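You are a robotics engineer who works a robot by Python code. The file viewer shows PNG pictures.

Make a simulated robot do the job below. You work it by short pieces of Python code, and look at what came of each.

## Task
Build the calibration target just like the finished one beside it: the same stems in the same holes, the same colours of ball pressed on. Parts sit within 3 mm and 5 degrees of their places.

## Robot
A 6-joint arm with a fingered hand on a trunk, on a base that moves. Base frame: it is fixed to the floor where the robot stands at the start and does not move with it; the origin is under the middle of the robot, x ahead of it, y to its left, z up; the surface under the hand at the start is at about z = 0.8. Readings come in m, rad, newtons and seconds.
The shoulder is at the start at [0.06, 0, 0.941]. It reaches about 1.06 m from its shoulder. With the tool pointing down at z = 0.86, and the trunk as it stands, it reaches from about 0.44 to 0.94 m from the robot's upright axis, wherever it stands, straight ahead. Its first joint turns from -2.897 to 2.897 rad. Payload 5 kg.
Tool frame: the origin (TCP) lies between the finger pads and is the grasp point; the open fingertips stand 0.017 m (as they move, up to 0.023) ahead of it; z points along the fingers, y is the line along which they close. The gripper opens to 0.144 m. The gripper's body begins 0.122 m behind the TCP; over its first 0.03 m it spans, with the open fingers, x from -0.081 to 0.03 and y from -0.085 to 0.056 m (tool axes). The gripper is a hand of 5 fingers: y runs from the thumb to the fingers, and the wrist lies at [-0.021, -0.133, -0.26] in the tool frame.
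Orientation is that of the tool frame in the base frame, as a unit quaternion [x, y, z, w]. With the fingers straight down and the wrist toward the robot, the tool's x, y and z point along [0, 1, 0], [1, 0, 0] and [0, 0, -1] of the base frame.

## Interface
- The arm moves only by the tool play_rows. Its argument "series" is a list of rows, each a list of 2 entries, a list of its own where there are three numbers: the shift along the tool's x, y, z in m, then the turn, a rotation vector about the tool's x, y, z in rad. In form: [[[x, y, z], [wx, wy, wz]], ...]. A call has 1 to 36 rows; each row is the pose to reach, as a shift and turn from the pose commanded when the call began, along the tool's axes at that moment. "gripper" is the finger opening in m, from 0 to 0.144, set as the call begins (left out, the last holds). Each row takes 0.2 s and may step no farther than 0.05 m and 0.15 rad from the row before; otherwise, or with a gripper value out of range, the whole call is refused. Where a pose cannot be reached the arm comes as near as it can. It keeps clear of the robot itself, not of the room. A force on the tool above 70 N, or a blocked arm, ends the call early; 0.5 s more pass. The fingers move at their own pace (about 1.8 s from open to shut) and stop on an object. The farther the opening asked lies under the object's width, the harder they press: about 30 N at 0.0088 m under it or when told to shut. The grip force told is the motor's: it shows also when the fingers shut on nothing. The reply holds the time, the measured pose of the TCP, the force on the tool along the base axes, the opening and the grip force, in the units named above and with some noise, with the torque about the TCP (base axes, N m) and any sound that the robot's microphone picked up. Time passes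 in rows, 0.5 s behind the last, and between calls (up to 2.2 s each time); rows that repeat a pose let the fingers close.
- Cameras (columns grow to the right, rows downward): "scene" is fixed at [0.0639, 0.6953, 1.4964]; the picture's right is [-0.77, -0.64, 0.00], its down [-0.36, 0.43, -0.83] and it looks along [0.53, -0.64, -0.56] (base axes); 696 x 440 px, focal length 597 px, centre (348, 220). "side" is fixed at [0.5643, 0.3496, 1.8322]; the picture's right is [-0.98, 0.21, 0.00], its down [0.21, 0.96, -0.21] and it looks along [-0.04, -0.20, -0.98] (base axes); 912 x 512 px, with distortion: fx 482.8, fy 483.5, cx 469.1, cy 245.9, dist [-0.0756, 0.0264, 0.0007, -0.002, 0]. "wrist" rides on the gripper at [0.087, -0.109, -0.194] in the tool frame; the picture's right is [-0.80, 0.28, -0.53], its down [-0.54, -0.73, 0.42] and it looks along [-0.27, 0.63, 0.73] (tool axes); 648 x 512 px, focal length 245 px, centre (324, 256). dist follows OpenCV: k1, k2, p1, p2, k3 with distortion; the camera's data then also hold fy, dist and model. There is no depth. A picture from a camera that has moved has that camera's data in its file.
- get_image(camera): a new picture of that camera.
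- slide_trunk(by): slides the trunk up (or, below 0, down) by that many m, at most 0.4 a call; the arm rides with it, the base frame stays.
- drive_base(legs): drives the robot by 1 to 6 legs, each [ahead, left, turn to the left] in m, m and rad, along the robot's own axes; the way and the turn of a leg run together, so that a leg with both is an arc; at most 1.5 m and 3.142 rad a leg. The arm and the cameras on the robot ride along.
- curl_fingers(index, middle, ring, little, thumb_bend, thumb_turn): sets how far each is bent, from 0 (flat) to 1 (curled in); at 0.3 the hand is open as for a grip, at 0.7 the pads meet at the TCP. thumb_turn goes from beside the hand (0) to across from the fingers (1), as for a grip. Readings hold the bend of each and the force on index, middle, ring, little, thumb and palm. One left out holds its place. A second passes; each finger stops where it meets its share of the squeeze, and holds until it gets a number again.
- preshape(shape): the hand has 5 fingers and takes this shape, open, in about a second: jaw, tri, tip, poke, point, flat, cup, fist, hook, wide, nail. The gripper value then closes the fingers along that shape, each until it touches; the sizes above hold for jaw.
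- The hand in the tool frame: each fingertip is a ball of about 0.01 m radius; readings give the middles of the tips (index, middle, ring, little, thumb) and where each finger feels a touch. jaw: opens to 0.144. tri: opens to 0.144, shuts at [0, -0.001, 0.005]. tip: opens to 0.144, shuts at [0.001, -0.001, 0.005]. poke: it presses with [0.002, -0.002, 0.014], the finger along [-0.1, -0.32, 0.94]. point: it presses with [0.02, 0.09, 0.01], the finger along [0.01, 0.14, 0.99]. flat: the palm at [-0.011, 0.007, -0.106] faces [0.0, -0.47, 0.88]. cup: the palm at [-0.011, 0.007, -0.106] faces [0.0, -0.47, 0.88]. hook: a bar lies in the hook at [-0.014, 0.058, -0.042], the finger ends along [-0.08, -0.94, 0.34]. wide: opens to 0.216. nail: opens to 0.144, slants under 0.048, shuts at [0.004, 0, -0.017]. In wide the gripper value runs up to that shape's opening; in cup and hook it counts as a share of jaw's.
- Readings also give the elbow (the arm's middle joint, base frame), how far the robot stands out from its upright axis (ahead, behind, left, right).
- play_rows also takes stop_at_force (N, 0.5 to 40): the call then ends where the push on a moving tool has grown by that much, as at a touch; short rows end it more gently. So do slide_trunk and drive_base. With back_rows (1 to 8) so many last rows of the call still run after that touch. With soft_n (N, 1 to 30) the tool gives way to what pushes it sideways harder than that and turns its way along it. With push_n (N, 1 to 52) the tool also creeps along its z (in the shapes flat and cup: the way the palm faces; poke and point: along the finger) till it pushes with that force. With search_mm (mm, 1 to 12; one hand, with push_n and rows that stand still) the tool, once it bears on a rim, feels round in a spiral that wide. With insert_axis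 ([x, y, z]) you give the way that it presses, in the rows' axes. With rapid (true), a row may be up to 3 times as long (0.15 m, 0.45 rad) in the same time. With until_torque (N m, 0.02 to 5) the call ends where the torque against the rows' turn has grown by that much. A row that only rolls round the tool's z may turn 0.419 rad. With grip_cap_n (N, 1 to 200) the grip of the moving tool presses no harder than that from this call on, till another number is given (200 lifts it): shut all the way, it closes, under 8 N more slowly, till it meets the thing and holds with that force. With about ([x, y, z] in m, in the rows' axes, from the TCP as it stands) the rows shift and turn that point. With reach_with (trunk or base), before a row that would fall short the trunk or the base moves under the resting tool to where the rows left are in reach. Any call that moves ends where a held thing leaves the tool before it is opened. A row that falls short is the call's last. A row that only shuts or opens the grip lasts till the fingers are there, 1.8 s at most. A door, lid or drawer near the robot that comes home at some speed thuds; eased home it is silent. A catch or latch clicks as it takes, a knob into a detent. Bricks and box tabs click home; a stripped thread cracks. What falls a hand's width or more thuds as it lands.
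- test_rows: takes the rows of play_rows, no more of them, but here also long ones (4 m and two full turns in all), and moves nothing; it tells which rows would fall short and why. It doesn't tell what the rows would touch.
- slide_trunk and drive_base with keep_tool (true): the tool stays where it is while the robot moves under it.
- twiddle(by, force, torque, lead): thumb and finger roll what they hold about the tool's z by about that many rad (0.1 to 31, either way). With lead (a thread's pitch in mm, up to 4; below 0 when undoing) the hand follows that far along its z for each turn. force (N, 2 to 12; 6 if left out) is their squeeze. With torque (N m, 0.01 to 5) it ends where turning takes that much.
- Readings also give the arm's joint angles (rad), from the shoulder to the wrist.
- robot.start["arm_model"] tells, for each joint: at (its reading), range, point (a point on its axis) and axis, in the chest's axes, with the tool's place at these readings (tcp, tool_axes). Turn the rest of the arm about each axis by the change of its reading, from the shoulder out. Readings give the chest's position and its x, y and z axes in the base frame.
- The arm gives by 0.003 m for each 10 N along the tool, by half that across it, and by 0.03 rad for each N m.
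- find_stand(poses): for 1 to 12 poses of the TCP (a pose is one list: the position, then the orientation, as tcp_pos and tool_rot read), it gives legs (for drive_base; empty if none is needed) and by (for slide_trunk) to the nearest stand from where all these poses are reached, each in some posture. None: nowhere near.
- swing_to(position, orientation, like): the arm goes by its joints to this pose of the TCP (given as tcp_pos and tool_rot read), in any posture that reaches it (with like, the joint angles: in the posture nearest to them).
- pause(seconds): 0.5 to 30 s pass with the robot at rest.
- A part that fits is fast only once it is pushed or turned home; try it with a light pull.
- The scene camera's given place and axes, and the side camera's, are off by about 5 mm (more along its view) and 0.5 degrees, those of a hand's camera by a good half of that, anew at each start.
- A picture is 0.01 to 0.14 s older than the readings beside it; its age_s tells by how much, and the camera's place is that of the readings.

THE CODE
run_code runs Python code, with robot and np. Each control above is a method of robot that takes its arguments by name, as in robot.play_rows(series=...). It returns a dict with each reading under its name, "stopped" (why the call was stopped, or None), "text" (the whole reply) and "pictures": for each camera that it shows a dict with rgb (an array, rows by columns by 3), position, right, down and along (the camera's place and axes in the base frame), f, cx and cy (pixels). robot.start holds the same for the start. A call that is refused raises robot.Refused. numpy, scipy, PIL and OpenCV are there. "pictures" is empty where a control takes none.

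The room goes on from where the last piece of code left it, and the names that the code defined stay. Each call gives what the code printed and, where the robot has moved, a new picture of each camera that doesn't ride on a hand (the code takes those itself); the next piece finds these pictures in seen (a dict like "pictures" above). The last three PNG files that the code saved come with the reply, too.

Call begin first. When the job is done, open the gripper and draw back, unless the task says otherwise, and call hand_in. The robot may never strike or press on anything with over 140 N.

Request:
begin()

```text
The code runs in /workdir/runs/start0.
t: 0.0
tcp_pos: [0.5067, -0.0188, 1.0978]
tool_rot: [0.707, 0.707, 0.0, 0.001]
contact_force: [-0.7, 0.3, -0.4]
ft_torque: [-0.01, 0.0, 0.03]
finger_gap: 0.1435
gripper_force: 0.1
shape: jaw
bend: [0.3, 0.3, 0.3, 0.3, 0.3, 0.97]
finger forces: [0.1, 0.1, 0.0, 0.0, 0.0, 0.0]
fingertips: [[0.0087, 0.0813, 0.0049], [-0.0162, 0.0826, 0.0064], [-0.0393, 0.0828, 0.0003], [-0.0607, 0.0793, -0.0261], [-0.0001, -0.0825, 0.0033]]
joint angles: [0.127, -0.365, 0.0, 1.854, -0.237, 1.189, -0.475]
elbow: [-0.0282, 0.0111, 1.2874]
trunk travel left (down, up): [-0.35, 0.24]
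robot x, y, heading: [0.0008, -0.0033, 0.002]
stands out: [0.615, 0.319, 0.319, 0.319]
chest position: [0.0001, 0.0007, 0.939]
chest axes: [[1.0, 0.0, -0.0003], [0.0, 1.0, -0.0004], [0.0003, 0.0004, 1.0]]
at 0 s; pictures: scene, side
```

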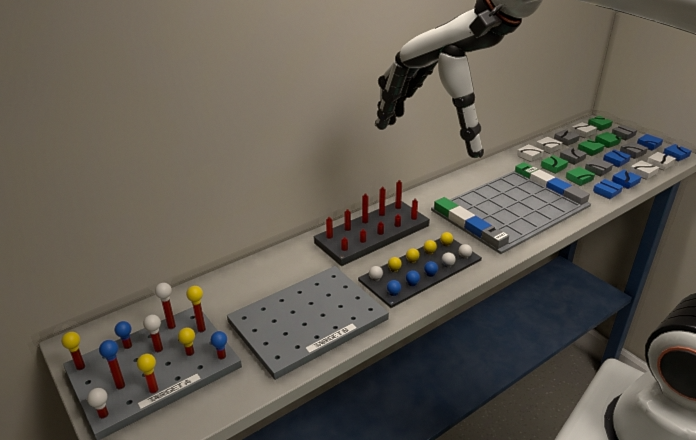

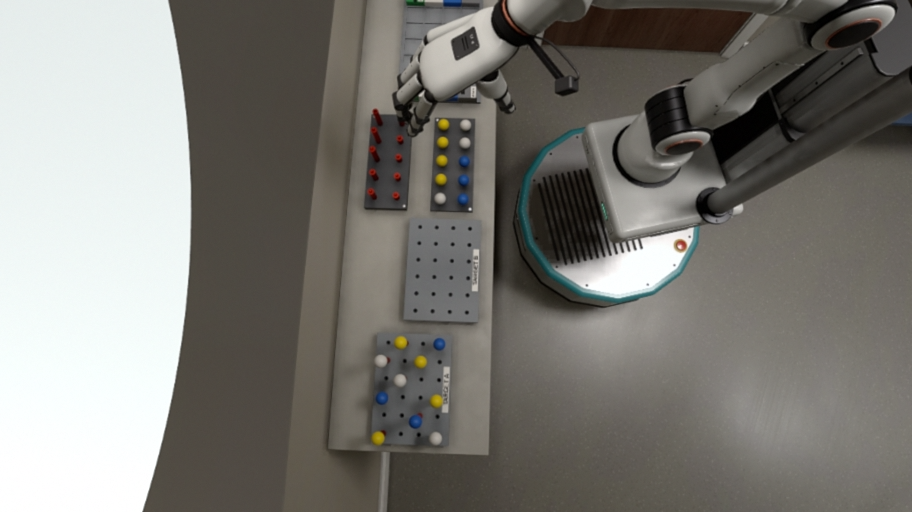

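```python
from PIL import Image
import cv2, json
print(robot.start.keys())
print({k:v for k,v in robot.start.items() if k not in('pictures','text')})
for k,p in robot.start['pictures'].items():
    print(k,{a:b for a,b in p.items() if a!='rgb'})
def save(rgb,name,box=None,s=1):
    im=Image.fromarray(np.asarray(rgb).astype(np.uint8))
    if box: im=im.crop(box)
    if s!=1: im=im.resize((int(im.width*s),int(im.height*s)),Image.BICUBIC)
    im.save(name)
P=robot.start['pictures']
save(P['scene']['rgb'],'a.png',(40,160,500,440),3)
save(P['side']['rgb'],'b.png',(330,90,520,470),4)
r=robot.get_image(camera='wrist')
print(r.keys()); print(r['text'])
save(r['pictures']['wrist']['rgb'],'c.png',None,2)
```

```text
dict_keys(['stopped', 'text', 't', 'tcp_pos', 'tool_rot', 'contact_force', 'ft_torque', 'finger_gap', 'gripper_force', 'shape', 'bend', 'finger forces', 'fingertips', 'joint angles', 'elbow', 'trunk travel left (down, up)', 'robot x, y, heading', 'stands out', 'chest position', 'chest axes', 'pictures', 'arm_model'])
{'stopped': None, 't': 0.0, 'tcp_pos': [0.5067, -0.0188, 1.0978], 'tool_rot': [0.707, 0.707, 0.0, 0.001], 'contact_force': [-0.7, 0.3, -0.4], 'ft_torque': [-0.01, 0.0, 0.03], 'finger_gap': 0.1435, 'gripper_force': 0.1, 'shape': 'jaw', 'bend': [0.3, 0.3, 0.3, 0.3, 0.3, 0.97], 'finger forces': [0.1, 0.1, 0.0, 0.0, 0.0, 0.0], 'fingertips': [[0.0087, 0.0813, 0.0049], [-0.0162, 0.0826, 0.0064], [-0.0393, 0.0828, 0.0003], [-0.0607, 0.0793, -0.0261], [-0.0001, -0.0825, 0.0033]], 'joint angles': [0.127, -0.365, 0.0, 1.854, -0.237, 1.189, -0.475], 'elbow': [-0.0282, 0.0111, 1.2874], 'trunk travel left (down, up)': [-0.35, 0.24], 'robot x, y, heading': [0.0008, -0.0033, 0.002], 'stands out': [0.615, 0.319, 0.319, 0.319], 'chest position': [0.0001, 0.0007, 0.939], 'chest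 axes': [[1.0, 0.0, -0.0003], [0.0, 1.0, -0.0004], [0.0003, 0.0004, 1.0]], 'arm_model': {'at': [0.12654, -0.36495, 0.0, 1.85319, -0.23649, 1.18944, -0.4749], 'range': [[-2.86234, 2.86234], [-1.46608, 2.05949], [0.0, 0.0], [0.03491, 2.56563], [-2.86234, 2.86234], [-2.86234, 2.86234], [-3.00197, 3.00197]], 'point': [[0.0598, -0.0003, -0.1714], [0.0597, -0.0003, 0.0003], [0.0221, 0.0044, 0.0994], [-0.0293, 0.0109, 0.3446], [0.0973, -0.0053, 0.3945], [0.3731, -0.0404, 0.4175], [0.4152, -0.0403, 0.3617]], 'axis': [[0.0003, 0.0004, -1.0], [0.1262, 0.992, 0.0004], [0.0, 0.0, 0.0], [0.1262, 0.992, 0.0004], [0.9886, -0.1258, 0.0826], [0.6174, 0.7701, -0.1606], [0.6021, 0.0003, -0.7984]], 'slides': [False, False, False, False, False, False, False], 'tcp': [0.5065, -0.019, 0.1574], 'tool_axes': [[0.0, 1.0, 0.0004], [1.0, 0.0, 0.0004], [0.0004, 0.0004, -1.0]]}}
scene {'position': array([0.0639, 0.6953, 1.4964]), 'right': array([-0.7661, -0.6427,  0.    ]), 'down': array([-0.3572,  0.4257, -0.8314]), 'along': array([ 0.5343, -0.6369, -0.5557]), 'f': 596.7, 'cx': 348.0, 'cy': 220.0, 'age_s': 0.1}
wrist {'position': array([0.3971, 0.0679, 1.2923]), 'right': array([ 0.2835, -0.7963,  0.5343]), 'down': array([-0.7263, -0.5422, -0.4226]), 'along': array([ 0.6263, -0.2682, -0.732 ]), 'f': 245.3, 'cx': 324.0, 'cy': 256.0, 'age_s': 0.084}
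side {'position': array([0.5643, 0.3496, 1.8322]), 'right': array([-0.9775,  0.211 ,  0.    ]), 'down': array([ 0.2064,  0.9561, -0.2082]), 'along': array([-0.0439, -0.2035, -0.9781]), 'f': 482.8, 'cx': 469.1, 'cy': 245.9, 'fy': 483.5, 'dist': array([-0.0756,  0.0264,  0.0007, -0.002 ,  0.    ]), 'model': 'radial', 'age_s': 0.102}
dict_keys(['stopped', 'text', 'taken', 'pictures'])
taken
at 0 s; pictures: a.png, b.png, c.png
```

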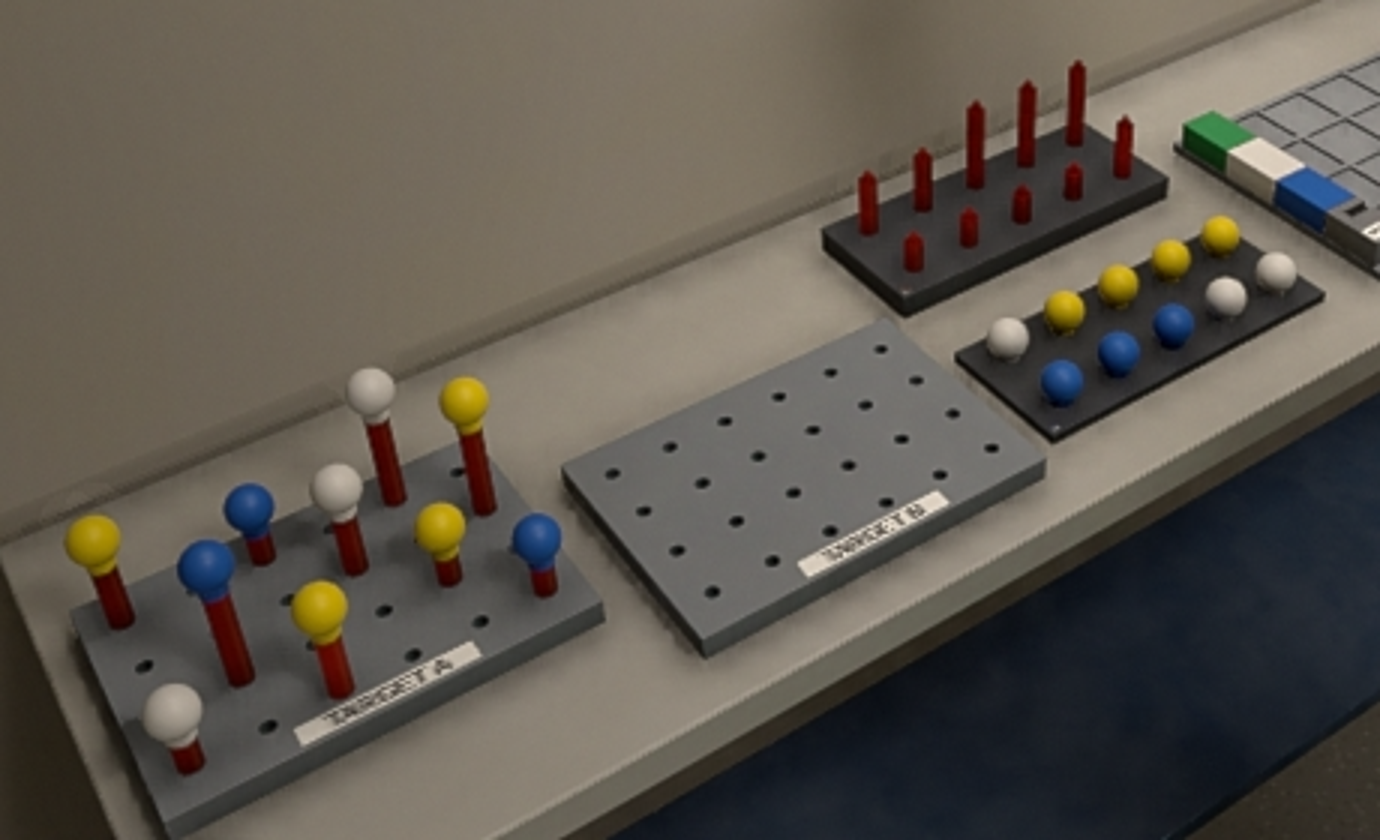

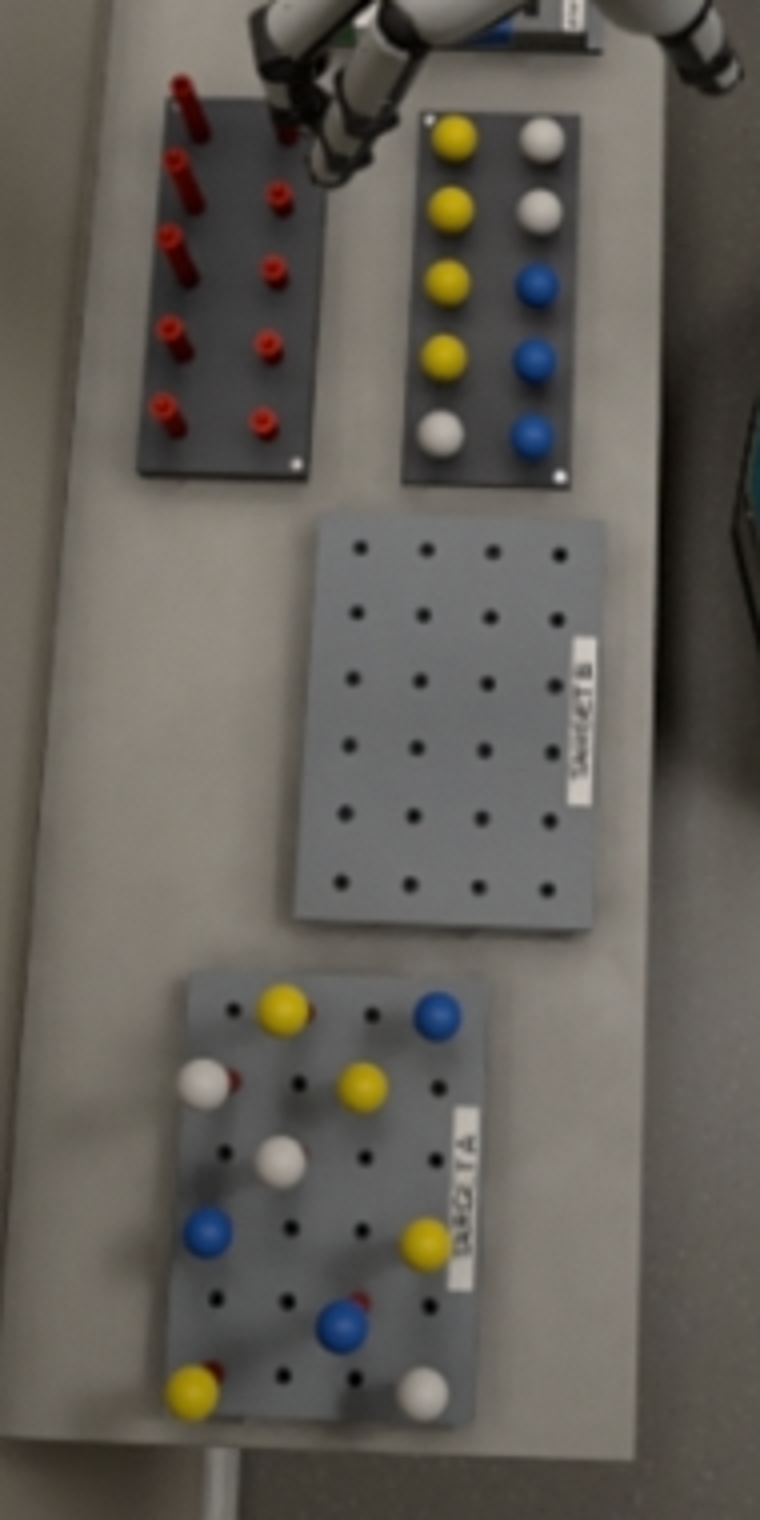

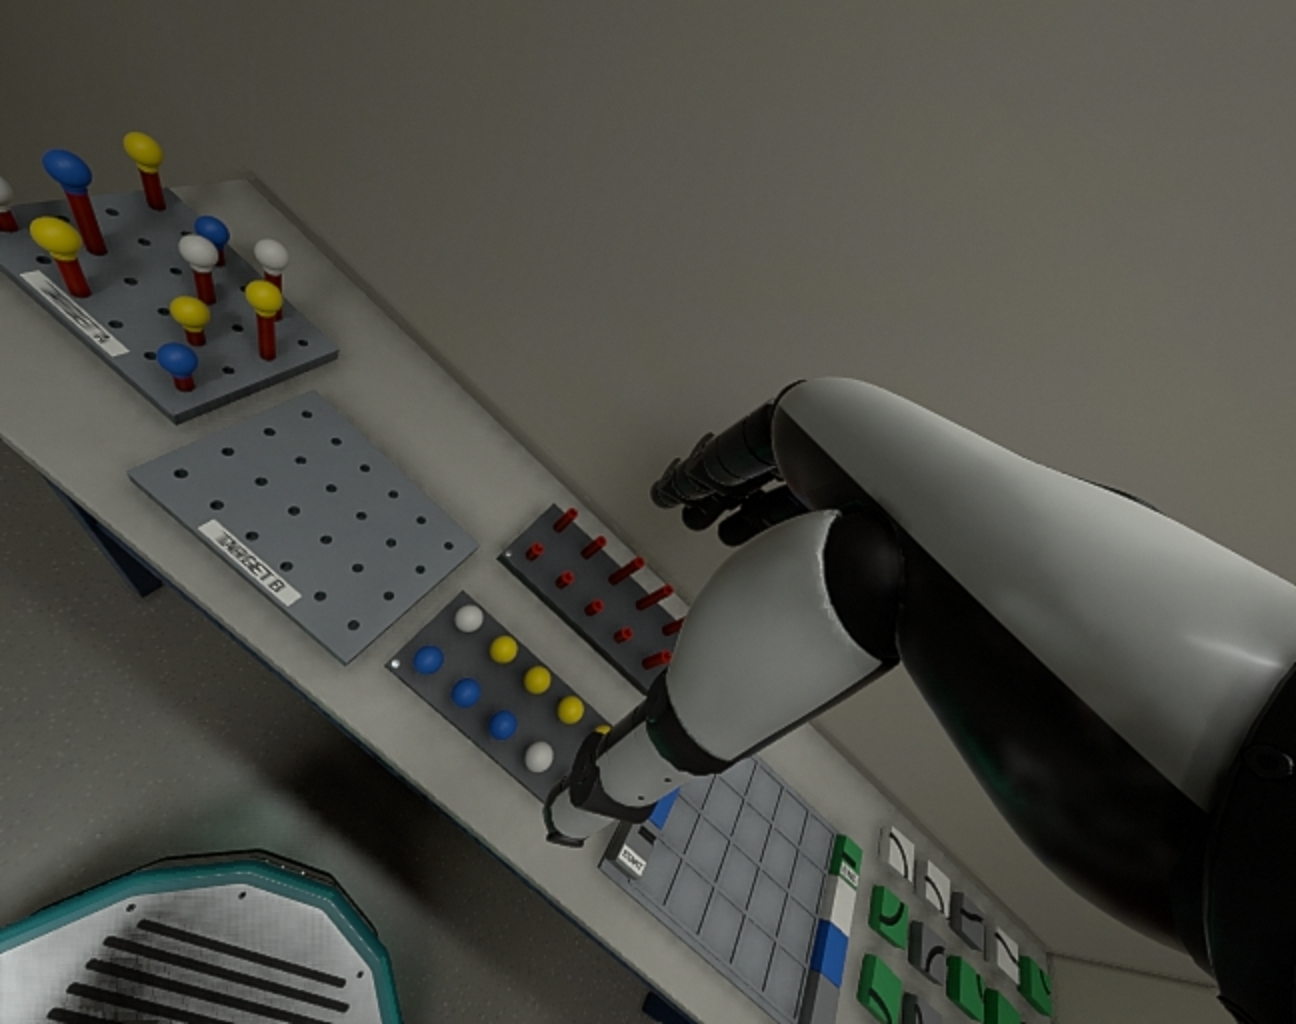

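```python
from scipy.spatial.transform import Rotation as Rot
from scipy.optimize import least_squares
from scipy import ndimage as ndi
def camR(p):
    R=np.array([p['right'],p['down'],p['along']],float)
    U,S,Vt=np.linalg.svd(R); return U@Vt
def Kof(p): return np.array([[p['f'],0,p['cx']],[0,p.get('fy',p['f']),p['cy']],[0,0,1.]])
def proj(p,X):
    X=np.atleast_2d(np.asarray(X,float)); c=(X-np.asarray(p['position']))@camR(p).T
    d=np.asarray(p.get('dist',np.zeros(5)),float)
    uv,_=cv2.projectPoints(c.reshape(-1,1,3),np.zeros(3),np.zeros(3),Kof(p),d)
    return uv.reshape(-1,2)
def ray(p,uv):
    uv=np.atleast_2d(np.asarray(uv,float)); d=np.asarray(p.get('dist',np.zeros(5)),float)
    n=cv2.undistortPoints(uv.reshape(-1,1,2),Kof(p),d).reshape(-1,2)
    v=np.c_[n,np.ones(len(n))]@camR(p); return v/np.linalg.norm(v,axis=1)[:,None]
def onz(p,uv,z):
    v=ray(p,uv); o=np.asarray(p['position']); return o+v*((z-o[2])/v[:,2])[:,None]
def tri(obs):
    A=np.zeros((3,3));b=np.zeros(3)
    for p,uv in obs:
        v=ray(p,uv)[0];M=np.eye(3)-np.outer(v,v);A+=M;b+=M@np.asarray(p['position'])
    X=np.linalg.solve(A,b); return X,[np.round(proj(p,X)[0]-uv,1) for p,uv in obs]
np.set_printoptions(precision=4,suppress=True,linewidth=160)
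S0=P['scene'];D0=P['side'];W0=r['pictures']['wrist']
sc=lambda x,y:np.array([40+(x+.5)/3-.5,160+(y+.5)/3-.5])
sd=lambda x,y:np.array([330+(x+.5)/4-.5,90+(y+.5)/4-.5])
wr=lambda x,y:np.array([(x+.5)/2-.5,(y+.5)/2-.5])
for n,a,b,c in [('B far right',(881,349),(360,547),(448,546)),('B near right',(991,448),(560,554),(353,625)),('B far left',(612,473),(341,882),(307,414)),('B near left',(712,592),(547,889),(180,473)),
  ('white ball',(1007,339),(440,433),(468,618)),('blue ball',(1062,382),(532,436),(428,659)),('A blue',(537,538),(437,1015),(177,359)),('A yel tall',(464,402),(283,1009),(263,297)),('A yel short',(440,526),(363,1087),(189,313)),('A white mid',(336,489),(281,1161),(197,252)),('A white tall',(370,392),(203,1083),(271,255))]:
    print(n,tri([(S0,sc(*a)),(D0,sd(*b)),(W0,wr(*c))]))
print(onz(D0,[sd(100,50),sd(10,1400),sd(665,100),sd(635,1450)],0.8))
```

```text
B far right (array([0.6155, 0.0771, 0.8246]), [array([ 0.4, -0.7]), array([-0.5,  0.9]), array([-0.3,  0.8])])
B near right (array([0.512 , 0.1032, 0.8247]), [array([ 0.4, -0.8]), array([-0.9,  0.7]), array([-1. ,  1.3])])
B far left (array([0.6598, 0.2499, 0.8223]), [array([ 0.3, -0.8]), array([-0.7,  0.5]), array([-0.9,  0.8])])
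B near left (array([0.5558, 0.2761, 0.8221]), [array([ 0.2, -0.8]), array([-0.7,  0.6]), array([-1.1,  1.2])])
white ball (array([0.5612, 0.0254, 0.8288]), [array([ 0.4, -0.9]), array([-0.7,  1.1]), array([-0.3,  1.2])])
blue ball (array([0.5131, 0.037 , 0.8291]), [array([ 0.1, -0.9]), array([-0.9,  0.9]), array([-0.7,  1.7])])
A blue (array([0.6222, 0.3281, 0.8571]), [array([ 0.4, -0.8]), array([-0.6,  0.6]), array([-0.9,  0.8])])
A yel tall (array([0.6912, 0.3115, 0.8963]), [array([ 0.8, -0.9]), array([-0.6,  0.9]), array([-0.6,  0.7])])
A yel short (array([0.6648, 0.3543, 0.8573]), [array([ 0.6, -0.4]), array([-0.6,  0.4]), array([-0.8,  0.3])])
A white mid (array([0.7082, 0.3809, 0.8759]), [array([ 0.7, -0.7]), array([-0.6,  0.8]), array([-0.6,  0.6])])
A white tall (array([0.7346, 0.3376, 0.8962]), [array([ 0.8, -0.8]), array([-0.5,  1. ]), array([-0.4,  0.7])])
[[ 0.7085 -0.2606  0.8   ]
 [ 0.8763  0.4707  0.8   ]
 [ 0.3906 -0.158   0.8   ]
 [ 0.5694  0.5604  0.8   ]]
at 0 s; pictures: none, as the robot has not moved
```

```python
Z=[[0,0,0],[0,0,0]]
imgs=[]
for sh in ['tri','nail','tip']:
    r=robot.preshape(shape=sh); print(sh,r['bend'],r['fingertips'])
    for g in [0.04,0.024,0.012]:
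        r=robot.play_rows(series=[Z]*6,gripper=g)
        print(g,r['finger_gap'],r['bend'],r['fingertips'])
        if g==0.024:
            w=robot.get_image(camera='wrist')['pictures']['wrist']
            s=r['pictures']['scene'] if 'scene' in r['pictures'] else robot.get_image(camera='scene')['pictures']['scene']
            imgs.append((np.array(Image.fromarray(s['rgb']).crop((350,0,550,200)).resize((600,600),Image.BICUBIC)),np.array(Image.fromarray(w['rgb']).crop((260,170,500,410)).resize((600,600),Image.BICUBIC))))
print(r['text'], r['pictures'].keys())
save(np.vstack([np.hstack([i[0] for i in imgs]),np.hstack([i[1] for i in imgs])]),'a.png')
```

```text
tri [0.31, 0.3, 0.94, 0.92, 0.31, 0.97] [[0.0115, 0.081, 0.0052], [-0.0127, 0.0806, 0.0054], [-0.0366, -0.0098, -0.0756], [-0.0514, -0.013, -0.0791], [-0.0001, -0.0825, 0.0033]]
0.04 0.0376 [0.59, 0.59, 0.95, 0.96, 0.6, 1.0] [[0.0122, 0.0301, 0.0057], [-0.0132, 0.0292, 0.0065], [-0.0349, -0.0106, -0.0793], [-0.0522, -0.0125, -0.0875], [-0.0004, -0.0315, 0.0044]]
0.024 0.0244 [0.63, 0.64, 0.95, 0.96, 0.63, 1.0] [[0.012, 0.0223, 0.0054], [-0.0132, 0.0225, 0.0051], [-0.0346, -0.0092, -0.0781], [-0.0516, -0.0118, -0.0882], [-0.0003, -0.0226, 0.0043]]
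0.012 0.0113 [0.66, 0.67, 0.95, 0.96, 0.67, 1.0] [[0.0132, 0.016, 0.0058], [-0.0124, 0.016, 0.0049], [-0.0354, -0.0102, -0.0786], [-0.0516, -0.0118, -0.0882], [-0.0004, -0.0167, 0.0035]]
nail [0.31, 0.92, 0.95, 0.96, 0.34, 0.98] [[0.0006, 0.0805, 0.0033], [-0.0129, -0.007, -0.064], [-0.0354, -0.0102, -0.0786], [-0.0516, -0.0118, -0.0882], [0.0002, -0.081, 0.0033]]
0.04 0.0361 [0.7, 0.93, 0.95, 0.96, 0.48, 1.0] [[0.0019, 0.0306, -0.0159], [-0.0129, -0.0055, -0.0674], [-0.0354, -0.0102, -0.0786], [-0.0516, -0.0118, -0.0882], [0.0018, -0.0316, -0.0174]]
0.024 0.0238 [0.72, 0.93, 0.95, 0.96, 0.48, 1.0] [[0.004, 0.0234, -0.0162], [-0.0129, -0.0055, -0.0674], [-0.0356, -0.0097, -0.0779], [-0.0513, -0.0119, -0.0879], [0.0029, -0.0235, -0.0177]]
0.012 0.011 [0.73, 0.93, 0.95, 0.96, 0.52, 1.0] [[0.0038, 0.0159, -0.0152], [-0.0125, -0.0057, -0.0678], [-0.0355, -0.0101, -0.0788], [-0.0517, -0.0117, -0.0883], [0.003, -0.0169, -0.0176]]
tip [0.31, 0.93, 0.95, 0.96, 0.34, 0.98] [[-0.0007, 0.0803, 0.0035], [-0.0133, -0.0061, -0.0667], [-0.0355, -0.0101, -0.0788], [-0.0517, -0.0117, -0.0883], [-0.0003, -0.0811, 0.0024]]
0.04 0.0369 [0.58, 0.93, 0.95, 0.96, 0.6, 1.0] [[-0.0004, 0.0302, 0.0064], [-0.0126, -0.005, -0.0674], [-0.0355, -0.0101, -0.0788], [-0.0517, -0.0117, -0.0883], [0.0001, -0.0317, 0.0055]]
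0.024 0.0214 [0.63, 0.93, 0.95, 0.96, 0.64, 1.0] [[0.0014, 0.0216, 0.007], [-0.0126, -0.005, -0.0674], [-0.035, -0.01, -0.0781], [-0.0506, -0.0114, -0.087], [-0.0004, -0.0232, 0.0041]]
0.012 0.0107 [0.66, 0.93, 0.95, 0.96, 0.67, 1.0] [[0.0011, 0.0158, 0.0054], [-0.0118, -0.0052, -0.0682], [-0.0353, -0.01, -0.0792], [-0.0521, -0.0117, -0.0884], [0.0, -0.0169, 0.0039]]
t: 22.6
tcp_pos: [0.5068, -0.0185, 1.0976]
tool_rot: [0.707, 0.707, 0.0, 0.001]
contact_force: [0.8, -0.9, 1.0]
mean force: [-0.05, 0.07, -0.13]
ft_torque: [0.03, -0.01, 0.03]
finger_gap: 0.0107
gripper_force: 0.1
shape: tip
bend: [0.66, 0.93, 0.95, 0.96, 0.67, 1.0]
finger forces: [0.0, 0.0, 0.1, 0.0, 0.1, 0.0]
fingertips: [[0.0011, 0.0158, 0.0054], [-0.0118, -0.0052, -0.0682], [-0.0353, -0.01, -0.0792], [-0.0521, -0.0117, -0.0884], [0.0, -0.0169, 0.0039]]
joint angles: [0.126, -0.365, 0.0, 1.854, -0.237, 1.189, -0.473]
elbow: [-0.0282, 0.0111, 1.2874]
joints allow a turn about the tool's z of: [2.094, -1.745]
trunk travel left (down, up): [-0.35, 0.24]
robot x, y, heading: [0.0008, -0.0033, 0.002]
stands out: [0.567, 0.319, 0.319, 0.319]
chest position: [0.0, 0.0007, 0.939]
chest axes: [[1.0, 0.0, -0.0003], [0.0, 1.0, -0.0004], [0.0003, 0.0004, 1.0]] dict_keys([])
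at 23 s; pictures: scene, side, a.png
```

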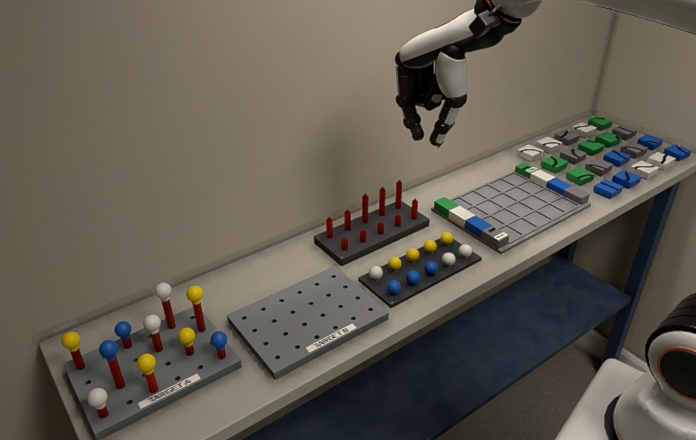

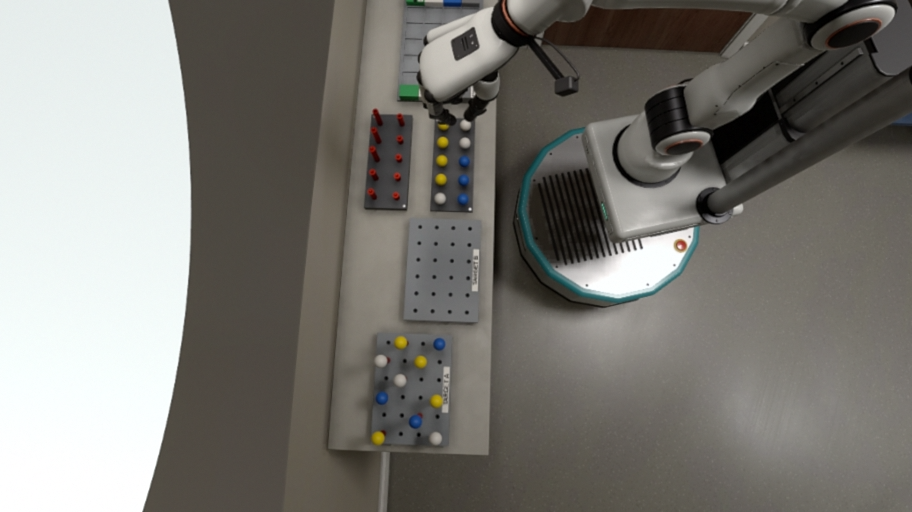

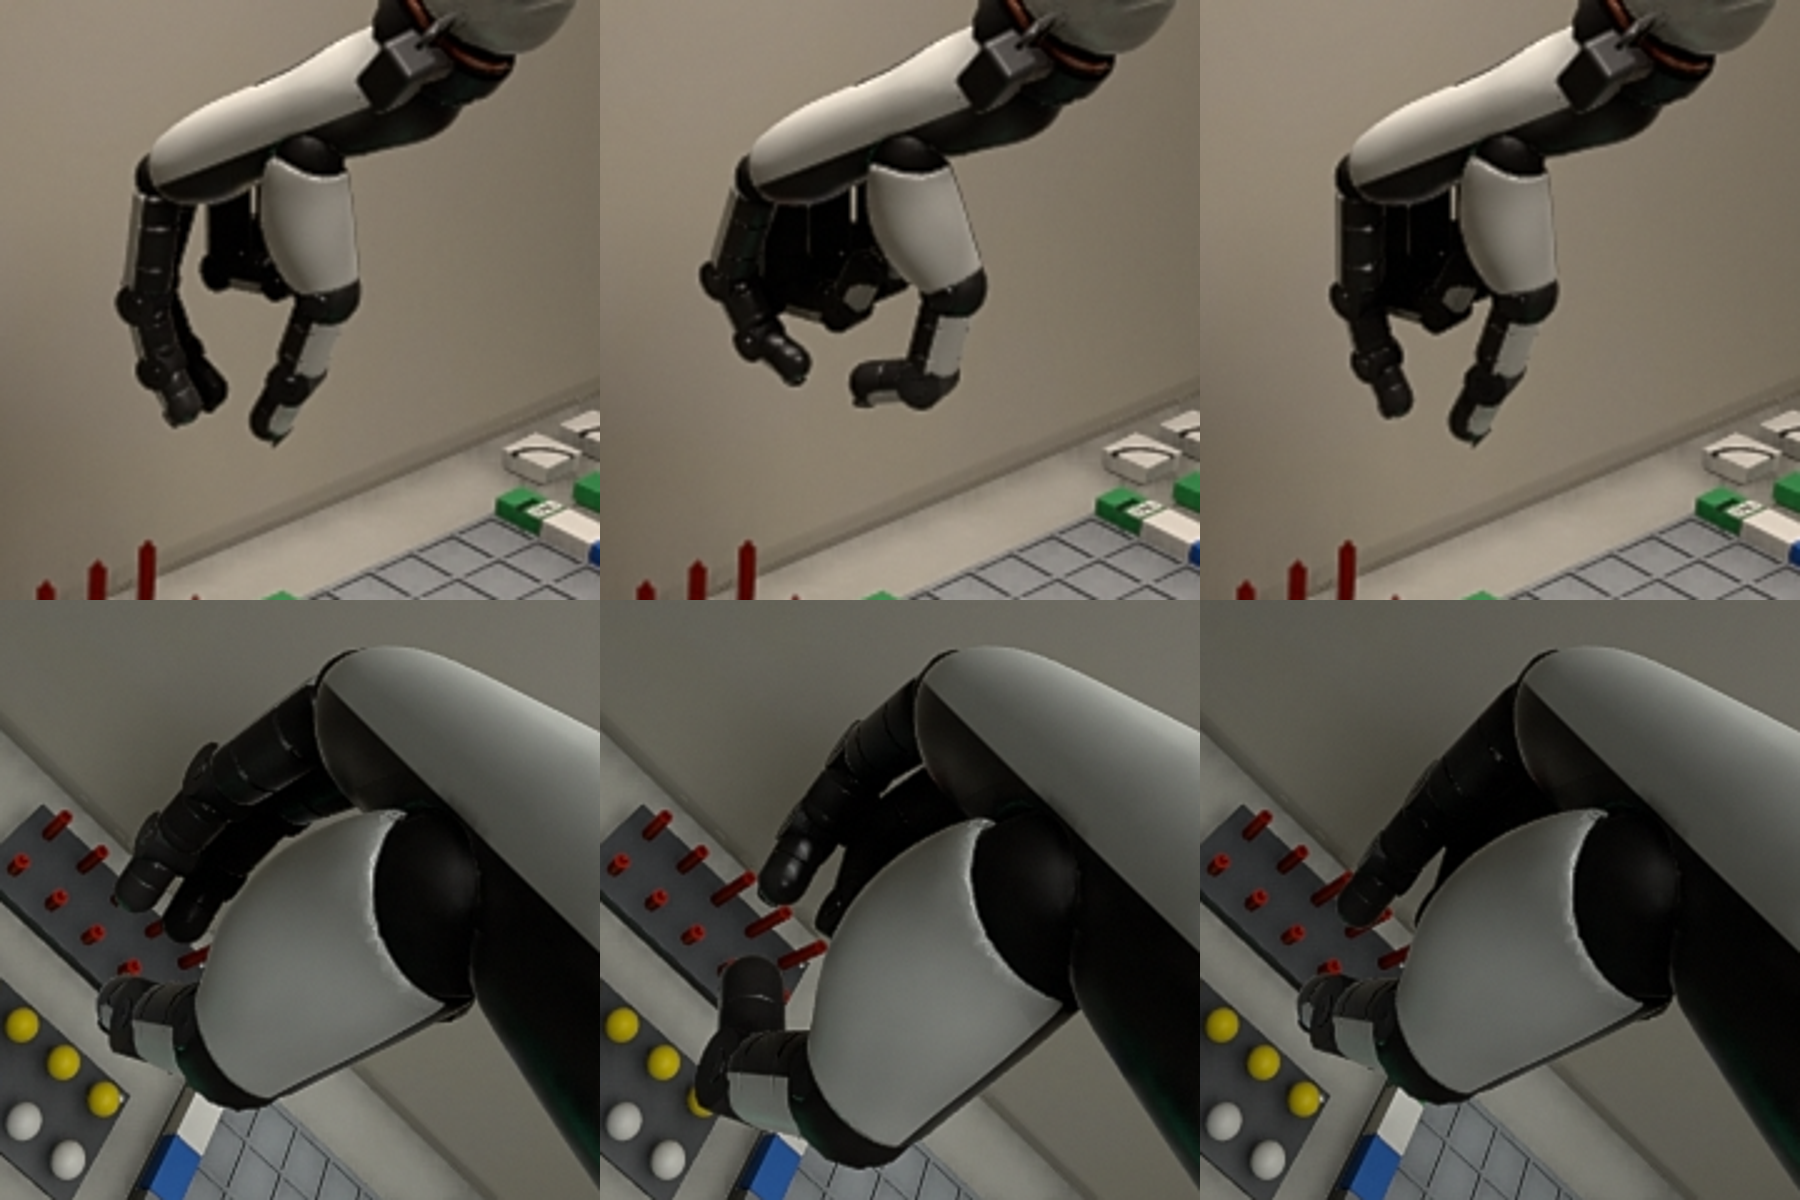

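```python
import pickle
def Ryaw(psi):
    c,s=np.cos(psi),np.sin(psi)
    return np.array([[-s,c,0],[c,s,0],[0,0,-1.]]).T
LAST={'r':r}
def pose(r=None):
    r=r or LAST['r']; return np.array(r['tcp_pos']),Rot.from_quat(r['tool_rot']).as_matrix()
def play(rows,**k):
    r=robot.play_rows(series=[[list(map(float,a)),list(map(float,b))] for a,b in rows],**k); LAST['r']=r
    if r['stopped']: print('STOPPED:',r['stopped'])
    return r
def rows_to(p,R,step=0.03,astep=0.1,p0=None,R0=None,nmin=1):
    if p0 is None: p0,R0=pose()
    d=R0.T@(np.asarray(p)-p0); w=Rot.from_matrix(R0.T@R).as_rotvec()
    n=int(max(nmin,np.ceil(np.linalg.norm(d)/step),np.ceil(np.linalg.norm(w)/astep)))
    return [[d*(i+1)/n,w*(i+1)/n] for i in range(n)]
def go(p,R=None,step=0.03,astep=0.1,hold=1,**k):
    if R is None: R=pose()[1]
    elif np.isscalar(R): R=Ryaw(np.radians(R))
    rows=rows_to(p,R,step,astep); rows+= [rows[-1]]*hold
    assert len(rows)<=36
    return play(rows,**k)
def shot(cam='wrist'):
    return robot.get_image(camera=cam)['pictures'][cam]
def still(n=2,**k): return play([Z]*n,**k)
VIEWS=[]
def view():
    r=still(2); w=shot(); VIEWS.append(dict(p=w,r={k:v for k,v in r.items() if k!='pictures'})); return w
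r=go([0.54,0.05,0.98],-14.4); print(r['tcp_pos'],r['tool_rot'],r['joint angles'])
w1=view()
r=go([0.56,0.17,0.93],-14.4); print(r['tcp_pos'],r['tool_rot'],r['joint angles'])
w2=view()
r=go([0.56,-0.09,0.93],-14.4); print(r['tcp_pos'],r['tool_rot'],r['joint angles'])
w3=view()
save(w1['rgb'],'a.png',None,2);save(w2['rgb'],'b.png',None,2);save(w3['rgb'],'c.png',None,2)
print(r['text'])
```

```text
[0.5396, 0.0497, 0.9803] [0.79, 0.613, 0.0, -0.002] [-0.175, -0.276, 0.0, 2.065, -0.599, 0.915, 0.367]
[0.5609, 0.1708, 0.93] [0.791, 0.612, -0.001, -0.001] [-0.463, -0.08, 0.0, 2.009, -0.829, 0.92, 0.803]
[0.5617, -0.0916, 0.9307] [0.789, 0.614, 0.0, 0.002] [0.215, -0.183, 0.0, 2.107, -0.209, 0.661, -0.11]
t: 30.0
tcp_pos: [0.5617, -0.0916, 0.9307]
tool_rot: [0.789, 0.614, 0.0, 0.002]
contact_force: [-0.6, -0.1, 0.5]
ft_torque: [-0.01, 0.03, 0.01]
finger_gap: 0.0108
gripper_force: 0.0
shape: tip
bend: [0.66, 0.93, 0.95, 0.96, 0.67, 1.0]
finger forces: [0.0, 0.1, 0.0, 0.0, 0.0, 0.0]
fingertips: [[0.0011, 0.0158, 0.0054], [-0.012, -0.0049, -0.0677], [-0.0353, -0.01, -0.0792], [-0.0521, -0.0117, -0.0884], [0.0, -0.0169, 0.0039]]
joint angles: [0.215, -0.183, 0.0, 2.107, -0.209, 0.661, -0.11]
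elbow: [0.0372, 0.0061, 1.2943]
joints allow a turn about the tool's z of: [3.84, 0.0]
trunk travel left (down, up): [-0.35, 0.24]
robot x, y, heading: [0.0008, -0.0033, 0.002]
stands out: [0.619, 0.319, 0.319, 0.319]
chest position: [0.0002, 0.0006, 0.939]
chest axes: [[1.0, 0.0, -0.0005], [0.0, 1.0, -0.0002], [0.0005, 0.0002, 1.0]]
at 31 s; pictures: scene, side, a.png, b.png, c.png
```

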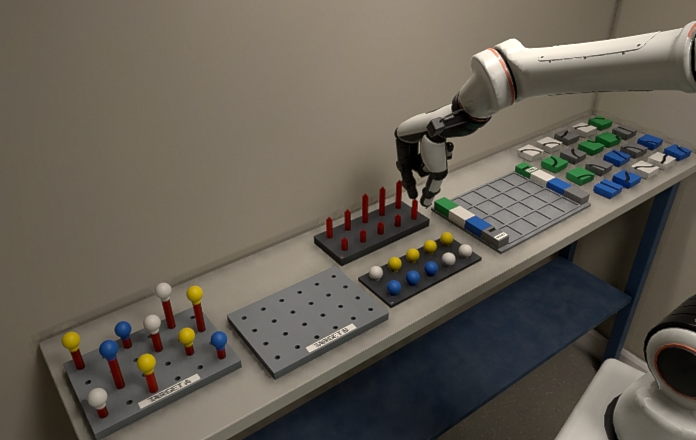

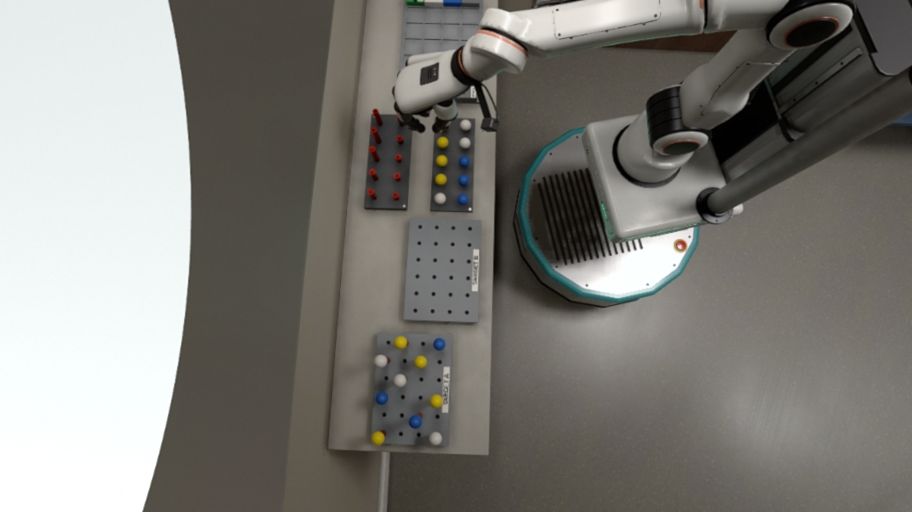

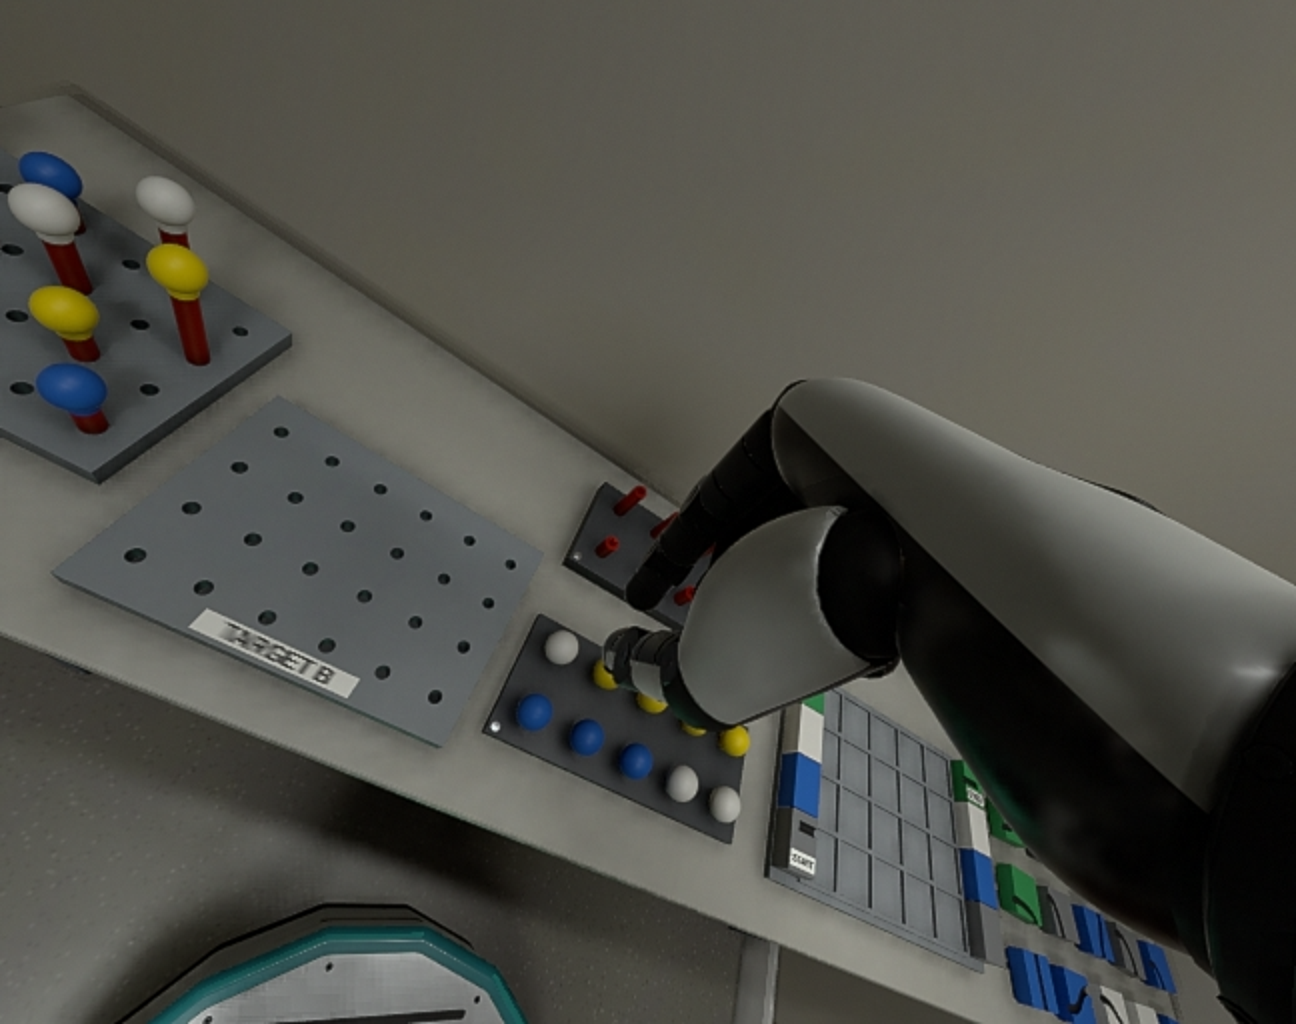

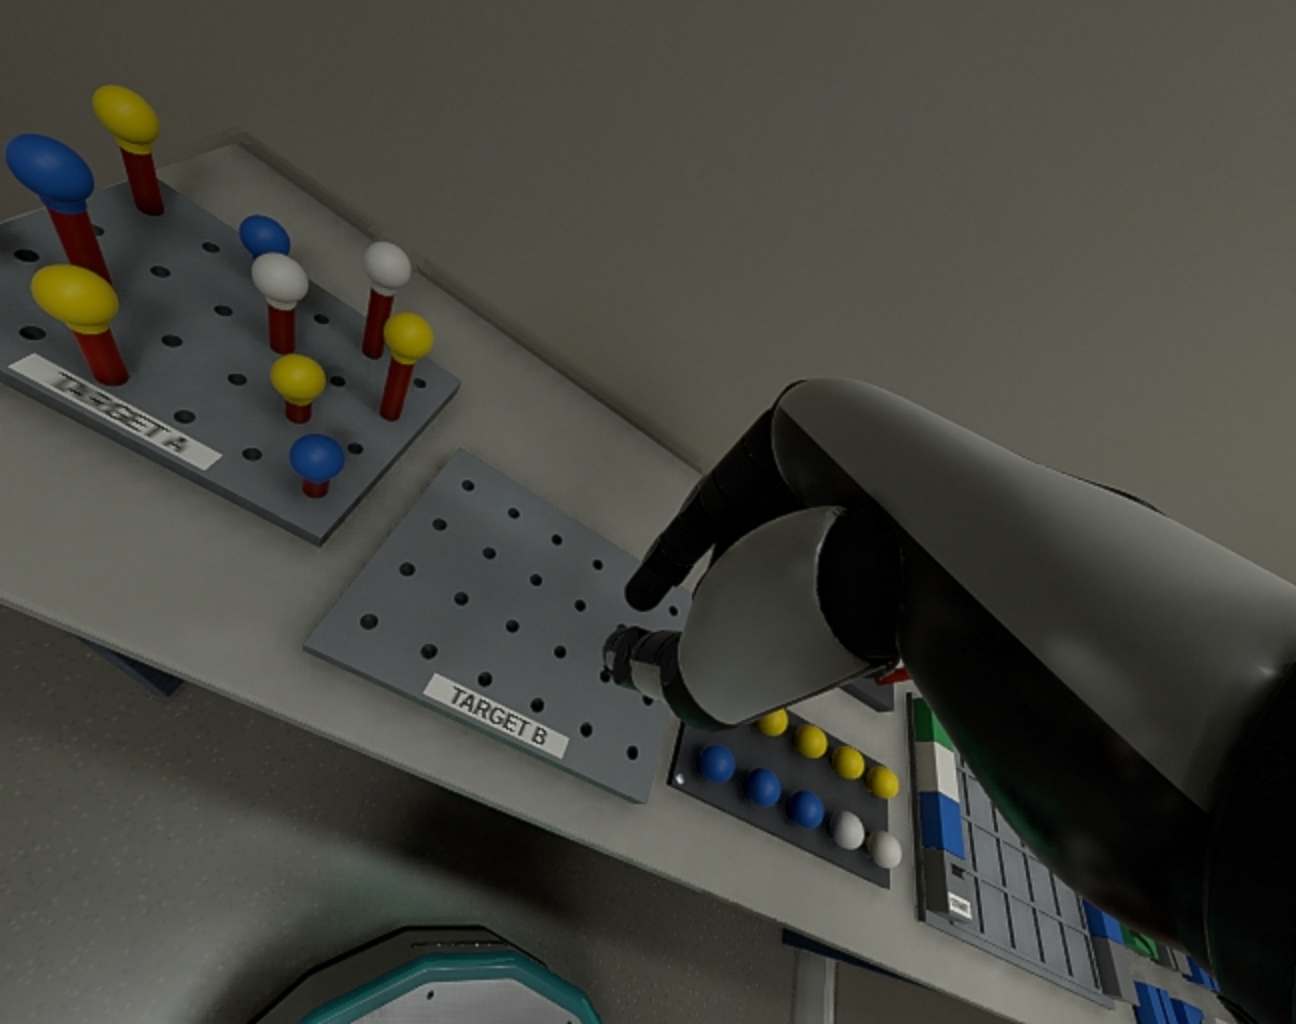

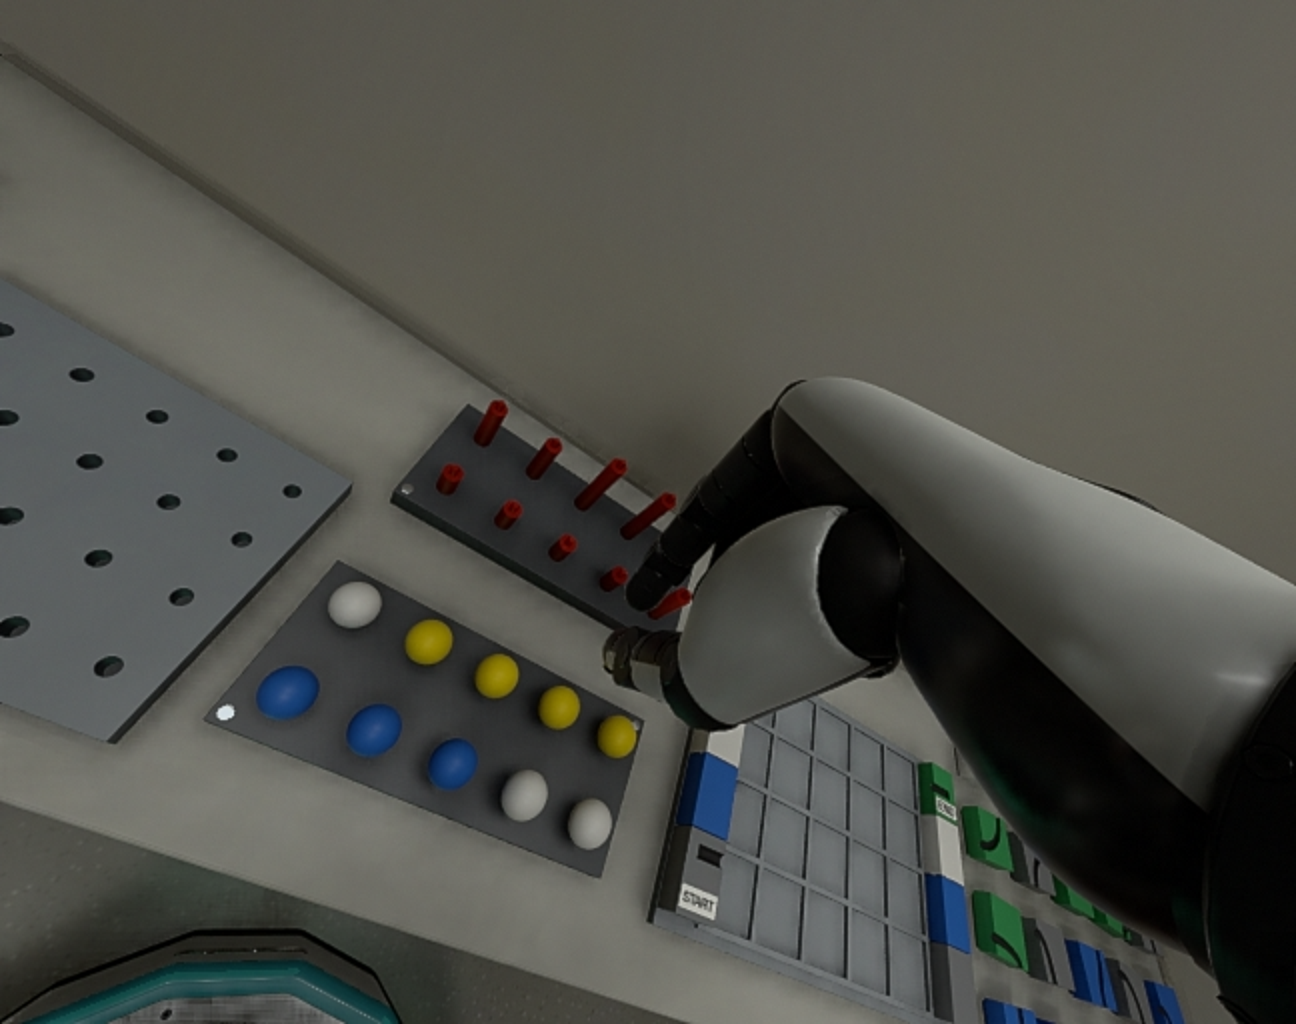

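```python
def Rt(psi,ax=0,ay=0):
    return Ryaw(np.radians(psi))@Rot.from_rotvec(np.radians([ax,ay,0])).as_matrix()
def test(p,R):
    rows=rows_to(p,R,0.05,0.15)
    t=robot.test_rows(series=[[list(map(float,a)),list(map(float,b))] for a,b in rows]); return t
t=test([0.56,0.0,0.95],Rt(-50)); print(t)
t=test([0.56,0.0,0.95],Rt(30)); print(t)
t=test([0.56,0.1,0.95],Rt(-14,20)); print(t)
t=test([0.56,0.1,0.95],Rt(-14,-20)); print(t)
```

```text
{'stopped': None, 'text': 'every row is in reach\nfingertips at the last pose, as now bent (base frame): [[0.569, -0.01, 0.945], [0.545, -0.003, 1.018], [0.524, -0.014, 1.03], [0.51, -0.023, 1.039], [0.547, 0.014, 0.947]]', 'every row is in reach': '', 'fingertips at the last pose, as now bent (base frame)': [[0.569, -0.01, 0.945], [0.545, -0.003, 1.018], [0.524, -0.014, 1.03], [0.51, -0.023, 1.039], [0.547, 0.014, 0.947]], 'pictures': {}}
{'stopped': None, 'text': 'every row is in reach\nfingertips at the last pose, as now bent (base frame): [[0.571, 0.01, 0.945], [0.559, -0.012, 1.018], [0.566, -0.034, 1.03], [0.573, -0.05, 1.039], [0.543, -0.007, 0.947]]', 'every row is in reach': '', 'fingertips at the last pose, as now bent (base frame)': [[0.571, 0.01, 0.945], [0.559, -0.012, 1.018], [0.566, -0.034, 1.03], [0.573, -0.05, 1.039], [0.543, -0.007, 0.947]], 'pictures': {}}
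{'stopped': None, 'text': 'every row is in reach\nfingertips at the last pose, as now bent (base frame): [[0.57, 0.099, 0.94], [0.572, 0.085, 1.015], [0.566, 0.063, 1.028], [0.563, 0.046, 1.038], [0.54, 0.105, 0.953]]', 'every row is in reach': '', 'fingertips at the last pose, as now bent (base frame)': [[0.57, 0.099, 0.94], [0.572, 0.085, 1.015], [0.566, 0.063, 1.028], [0.563, 0.046, 1.038], [0.54, 0.105, 0.953]], 'pictures': {}}
{'stopped': None, 'text': 'every row is in reach\nfingertips at the last pose, as now bent (base frame): [[0.574, 0.098, 0.951], [0.527, 0.096, 1.012], [0.513, 0.076, 1.021], [0.504, 0.06, 1.029], [0.543, 0.105, 0.941]]', 'every row is in reach': '', 'fingertips at the last pose, as now bent (base frame)': [[0.574, 0.098, 0.951], [0.527, 0.096, 1.012], [0.513, 0.076, 1.021], [0.504, 0.06, 1.029], [0.543, 0.105, 0.941]], 'pictures': {}}
at 31 s; pictures: scene, side
```

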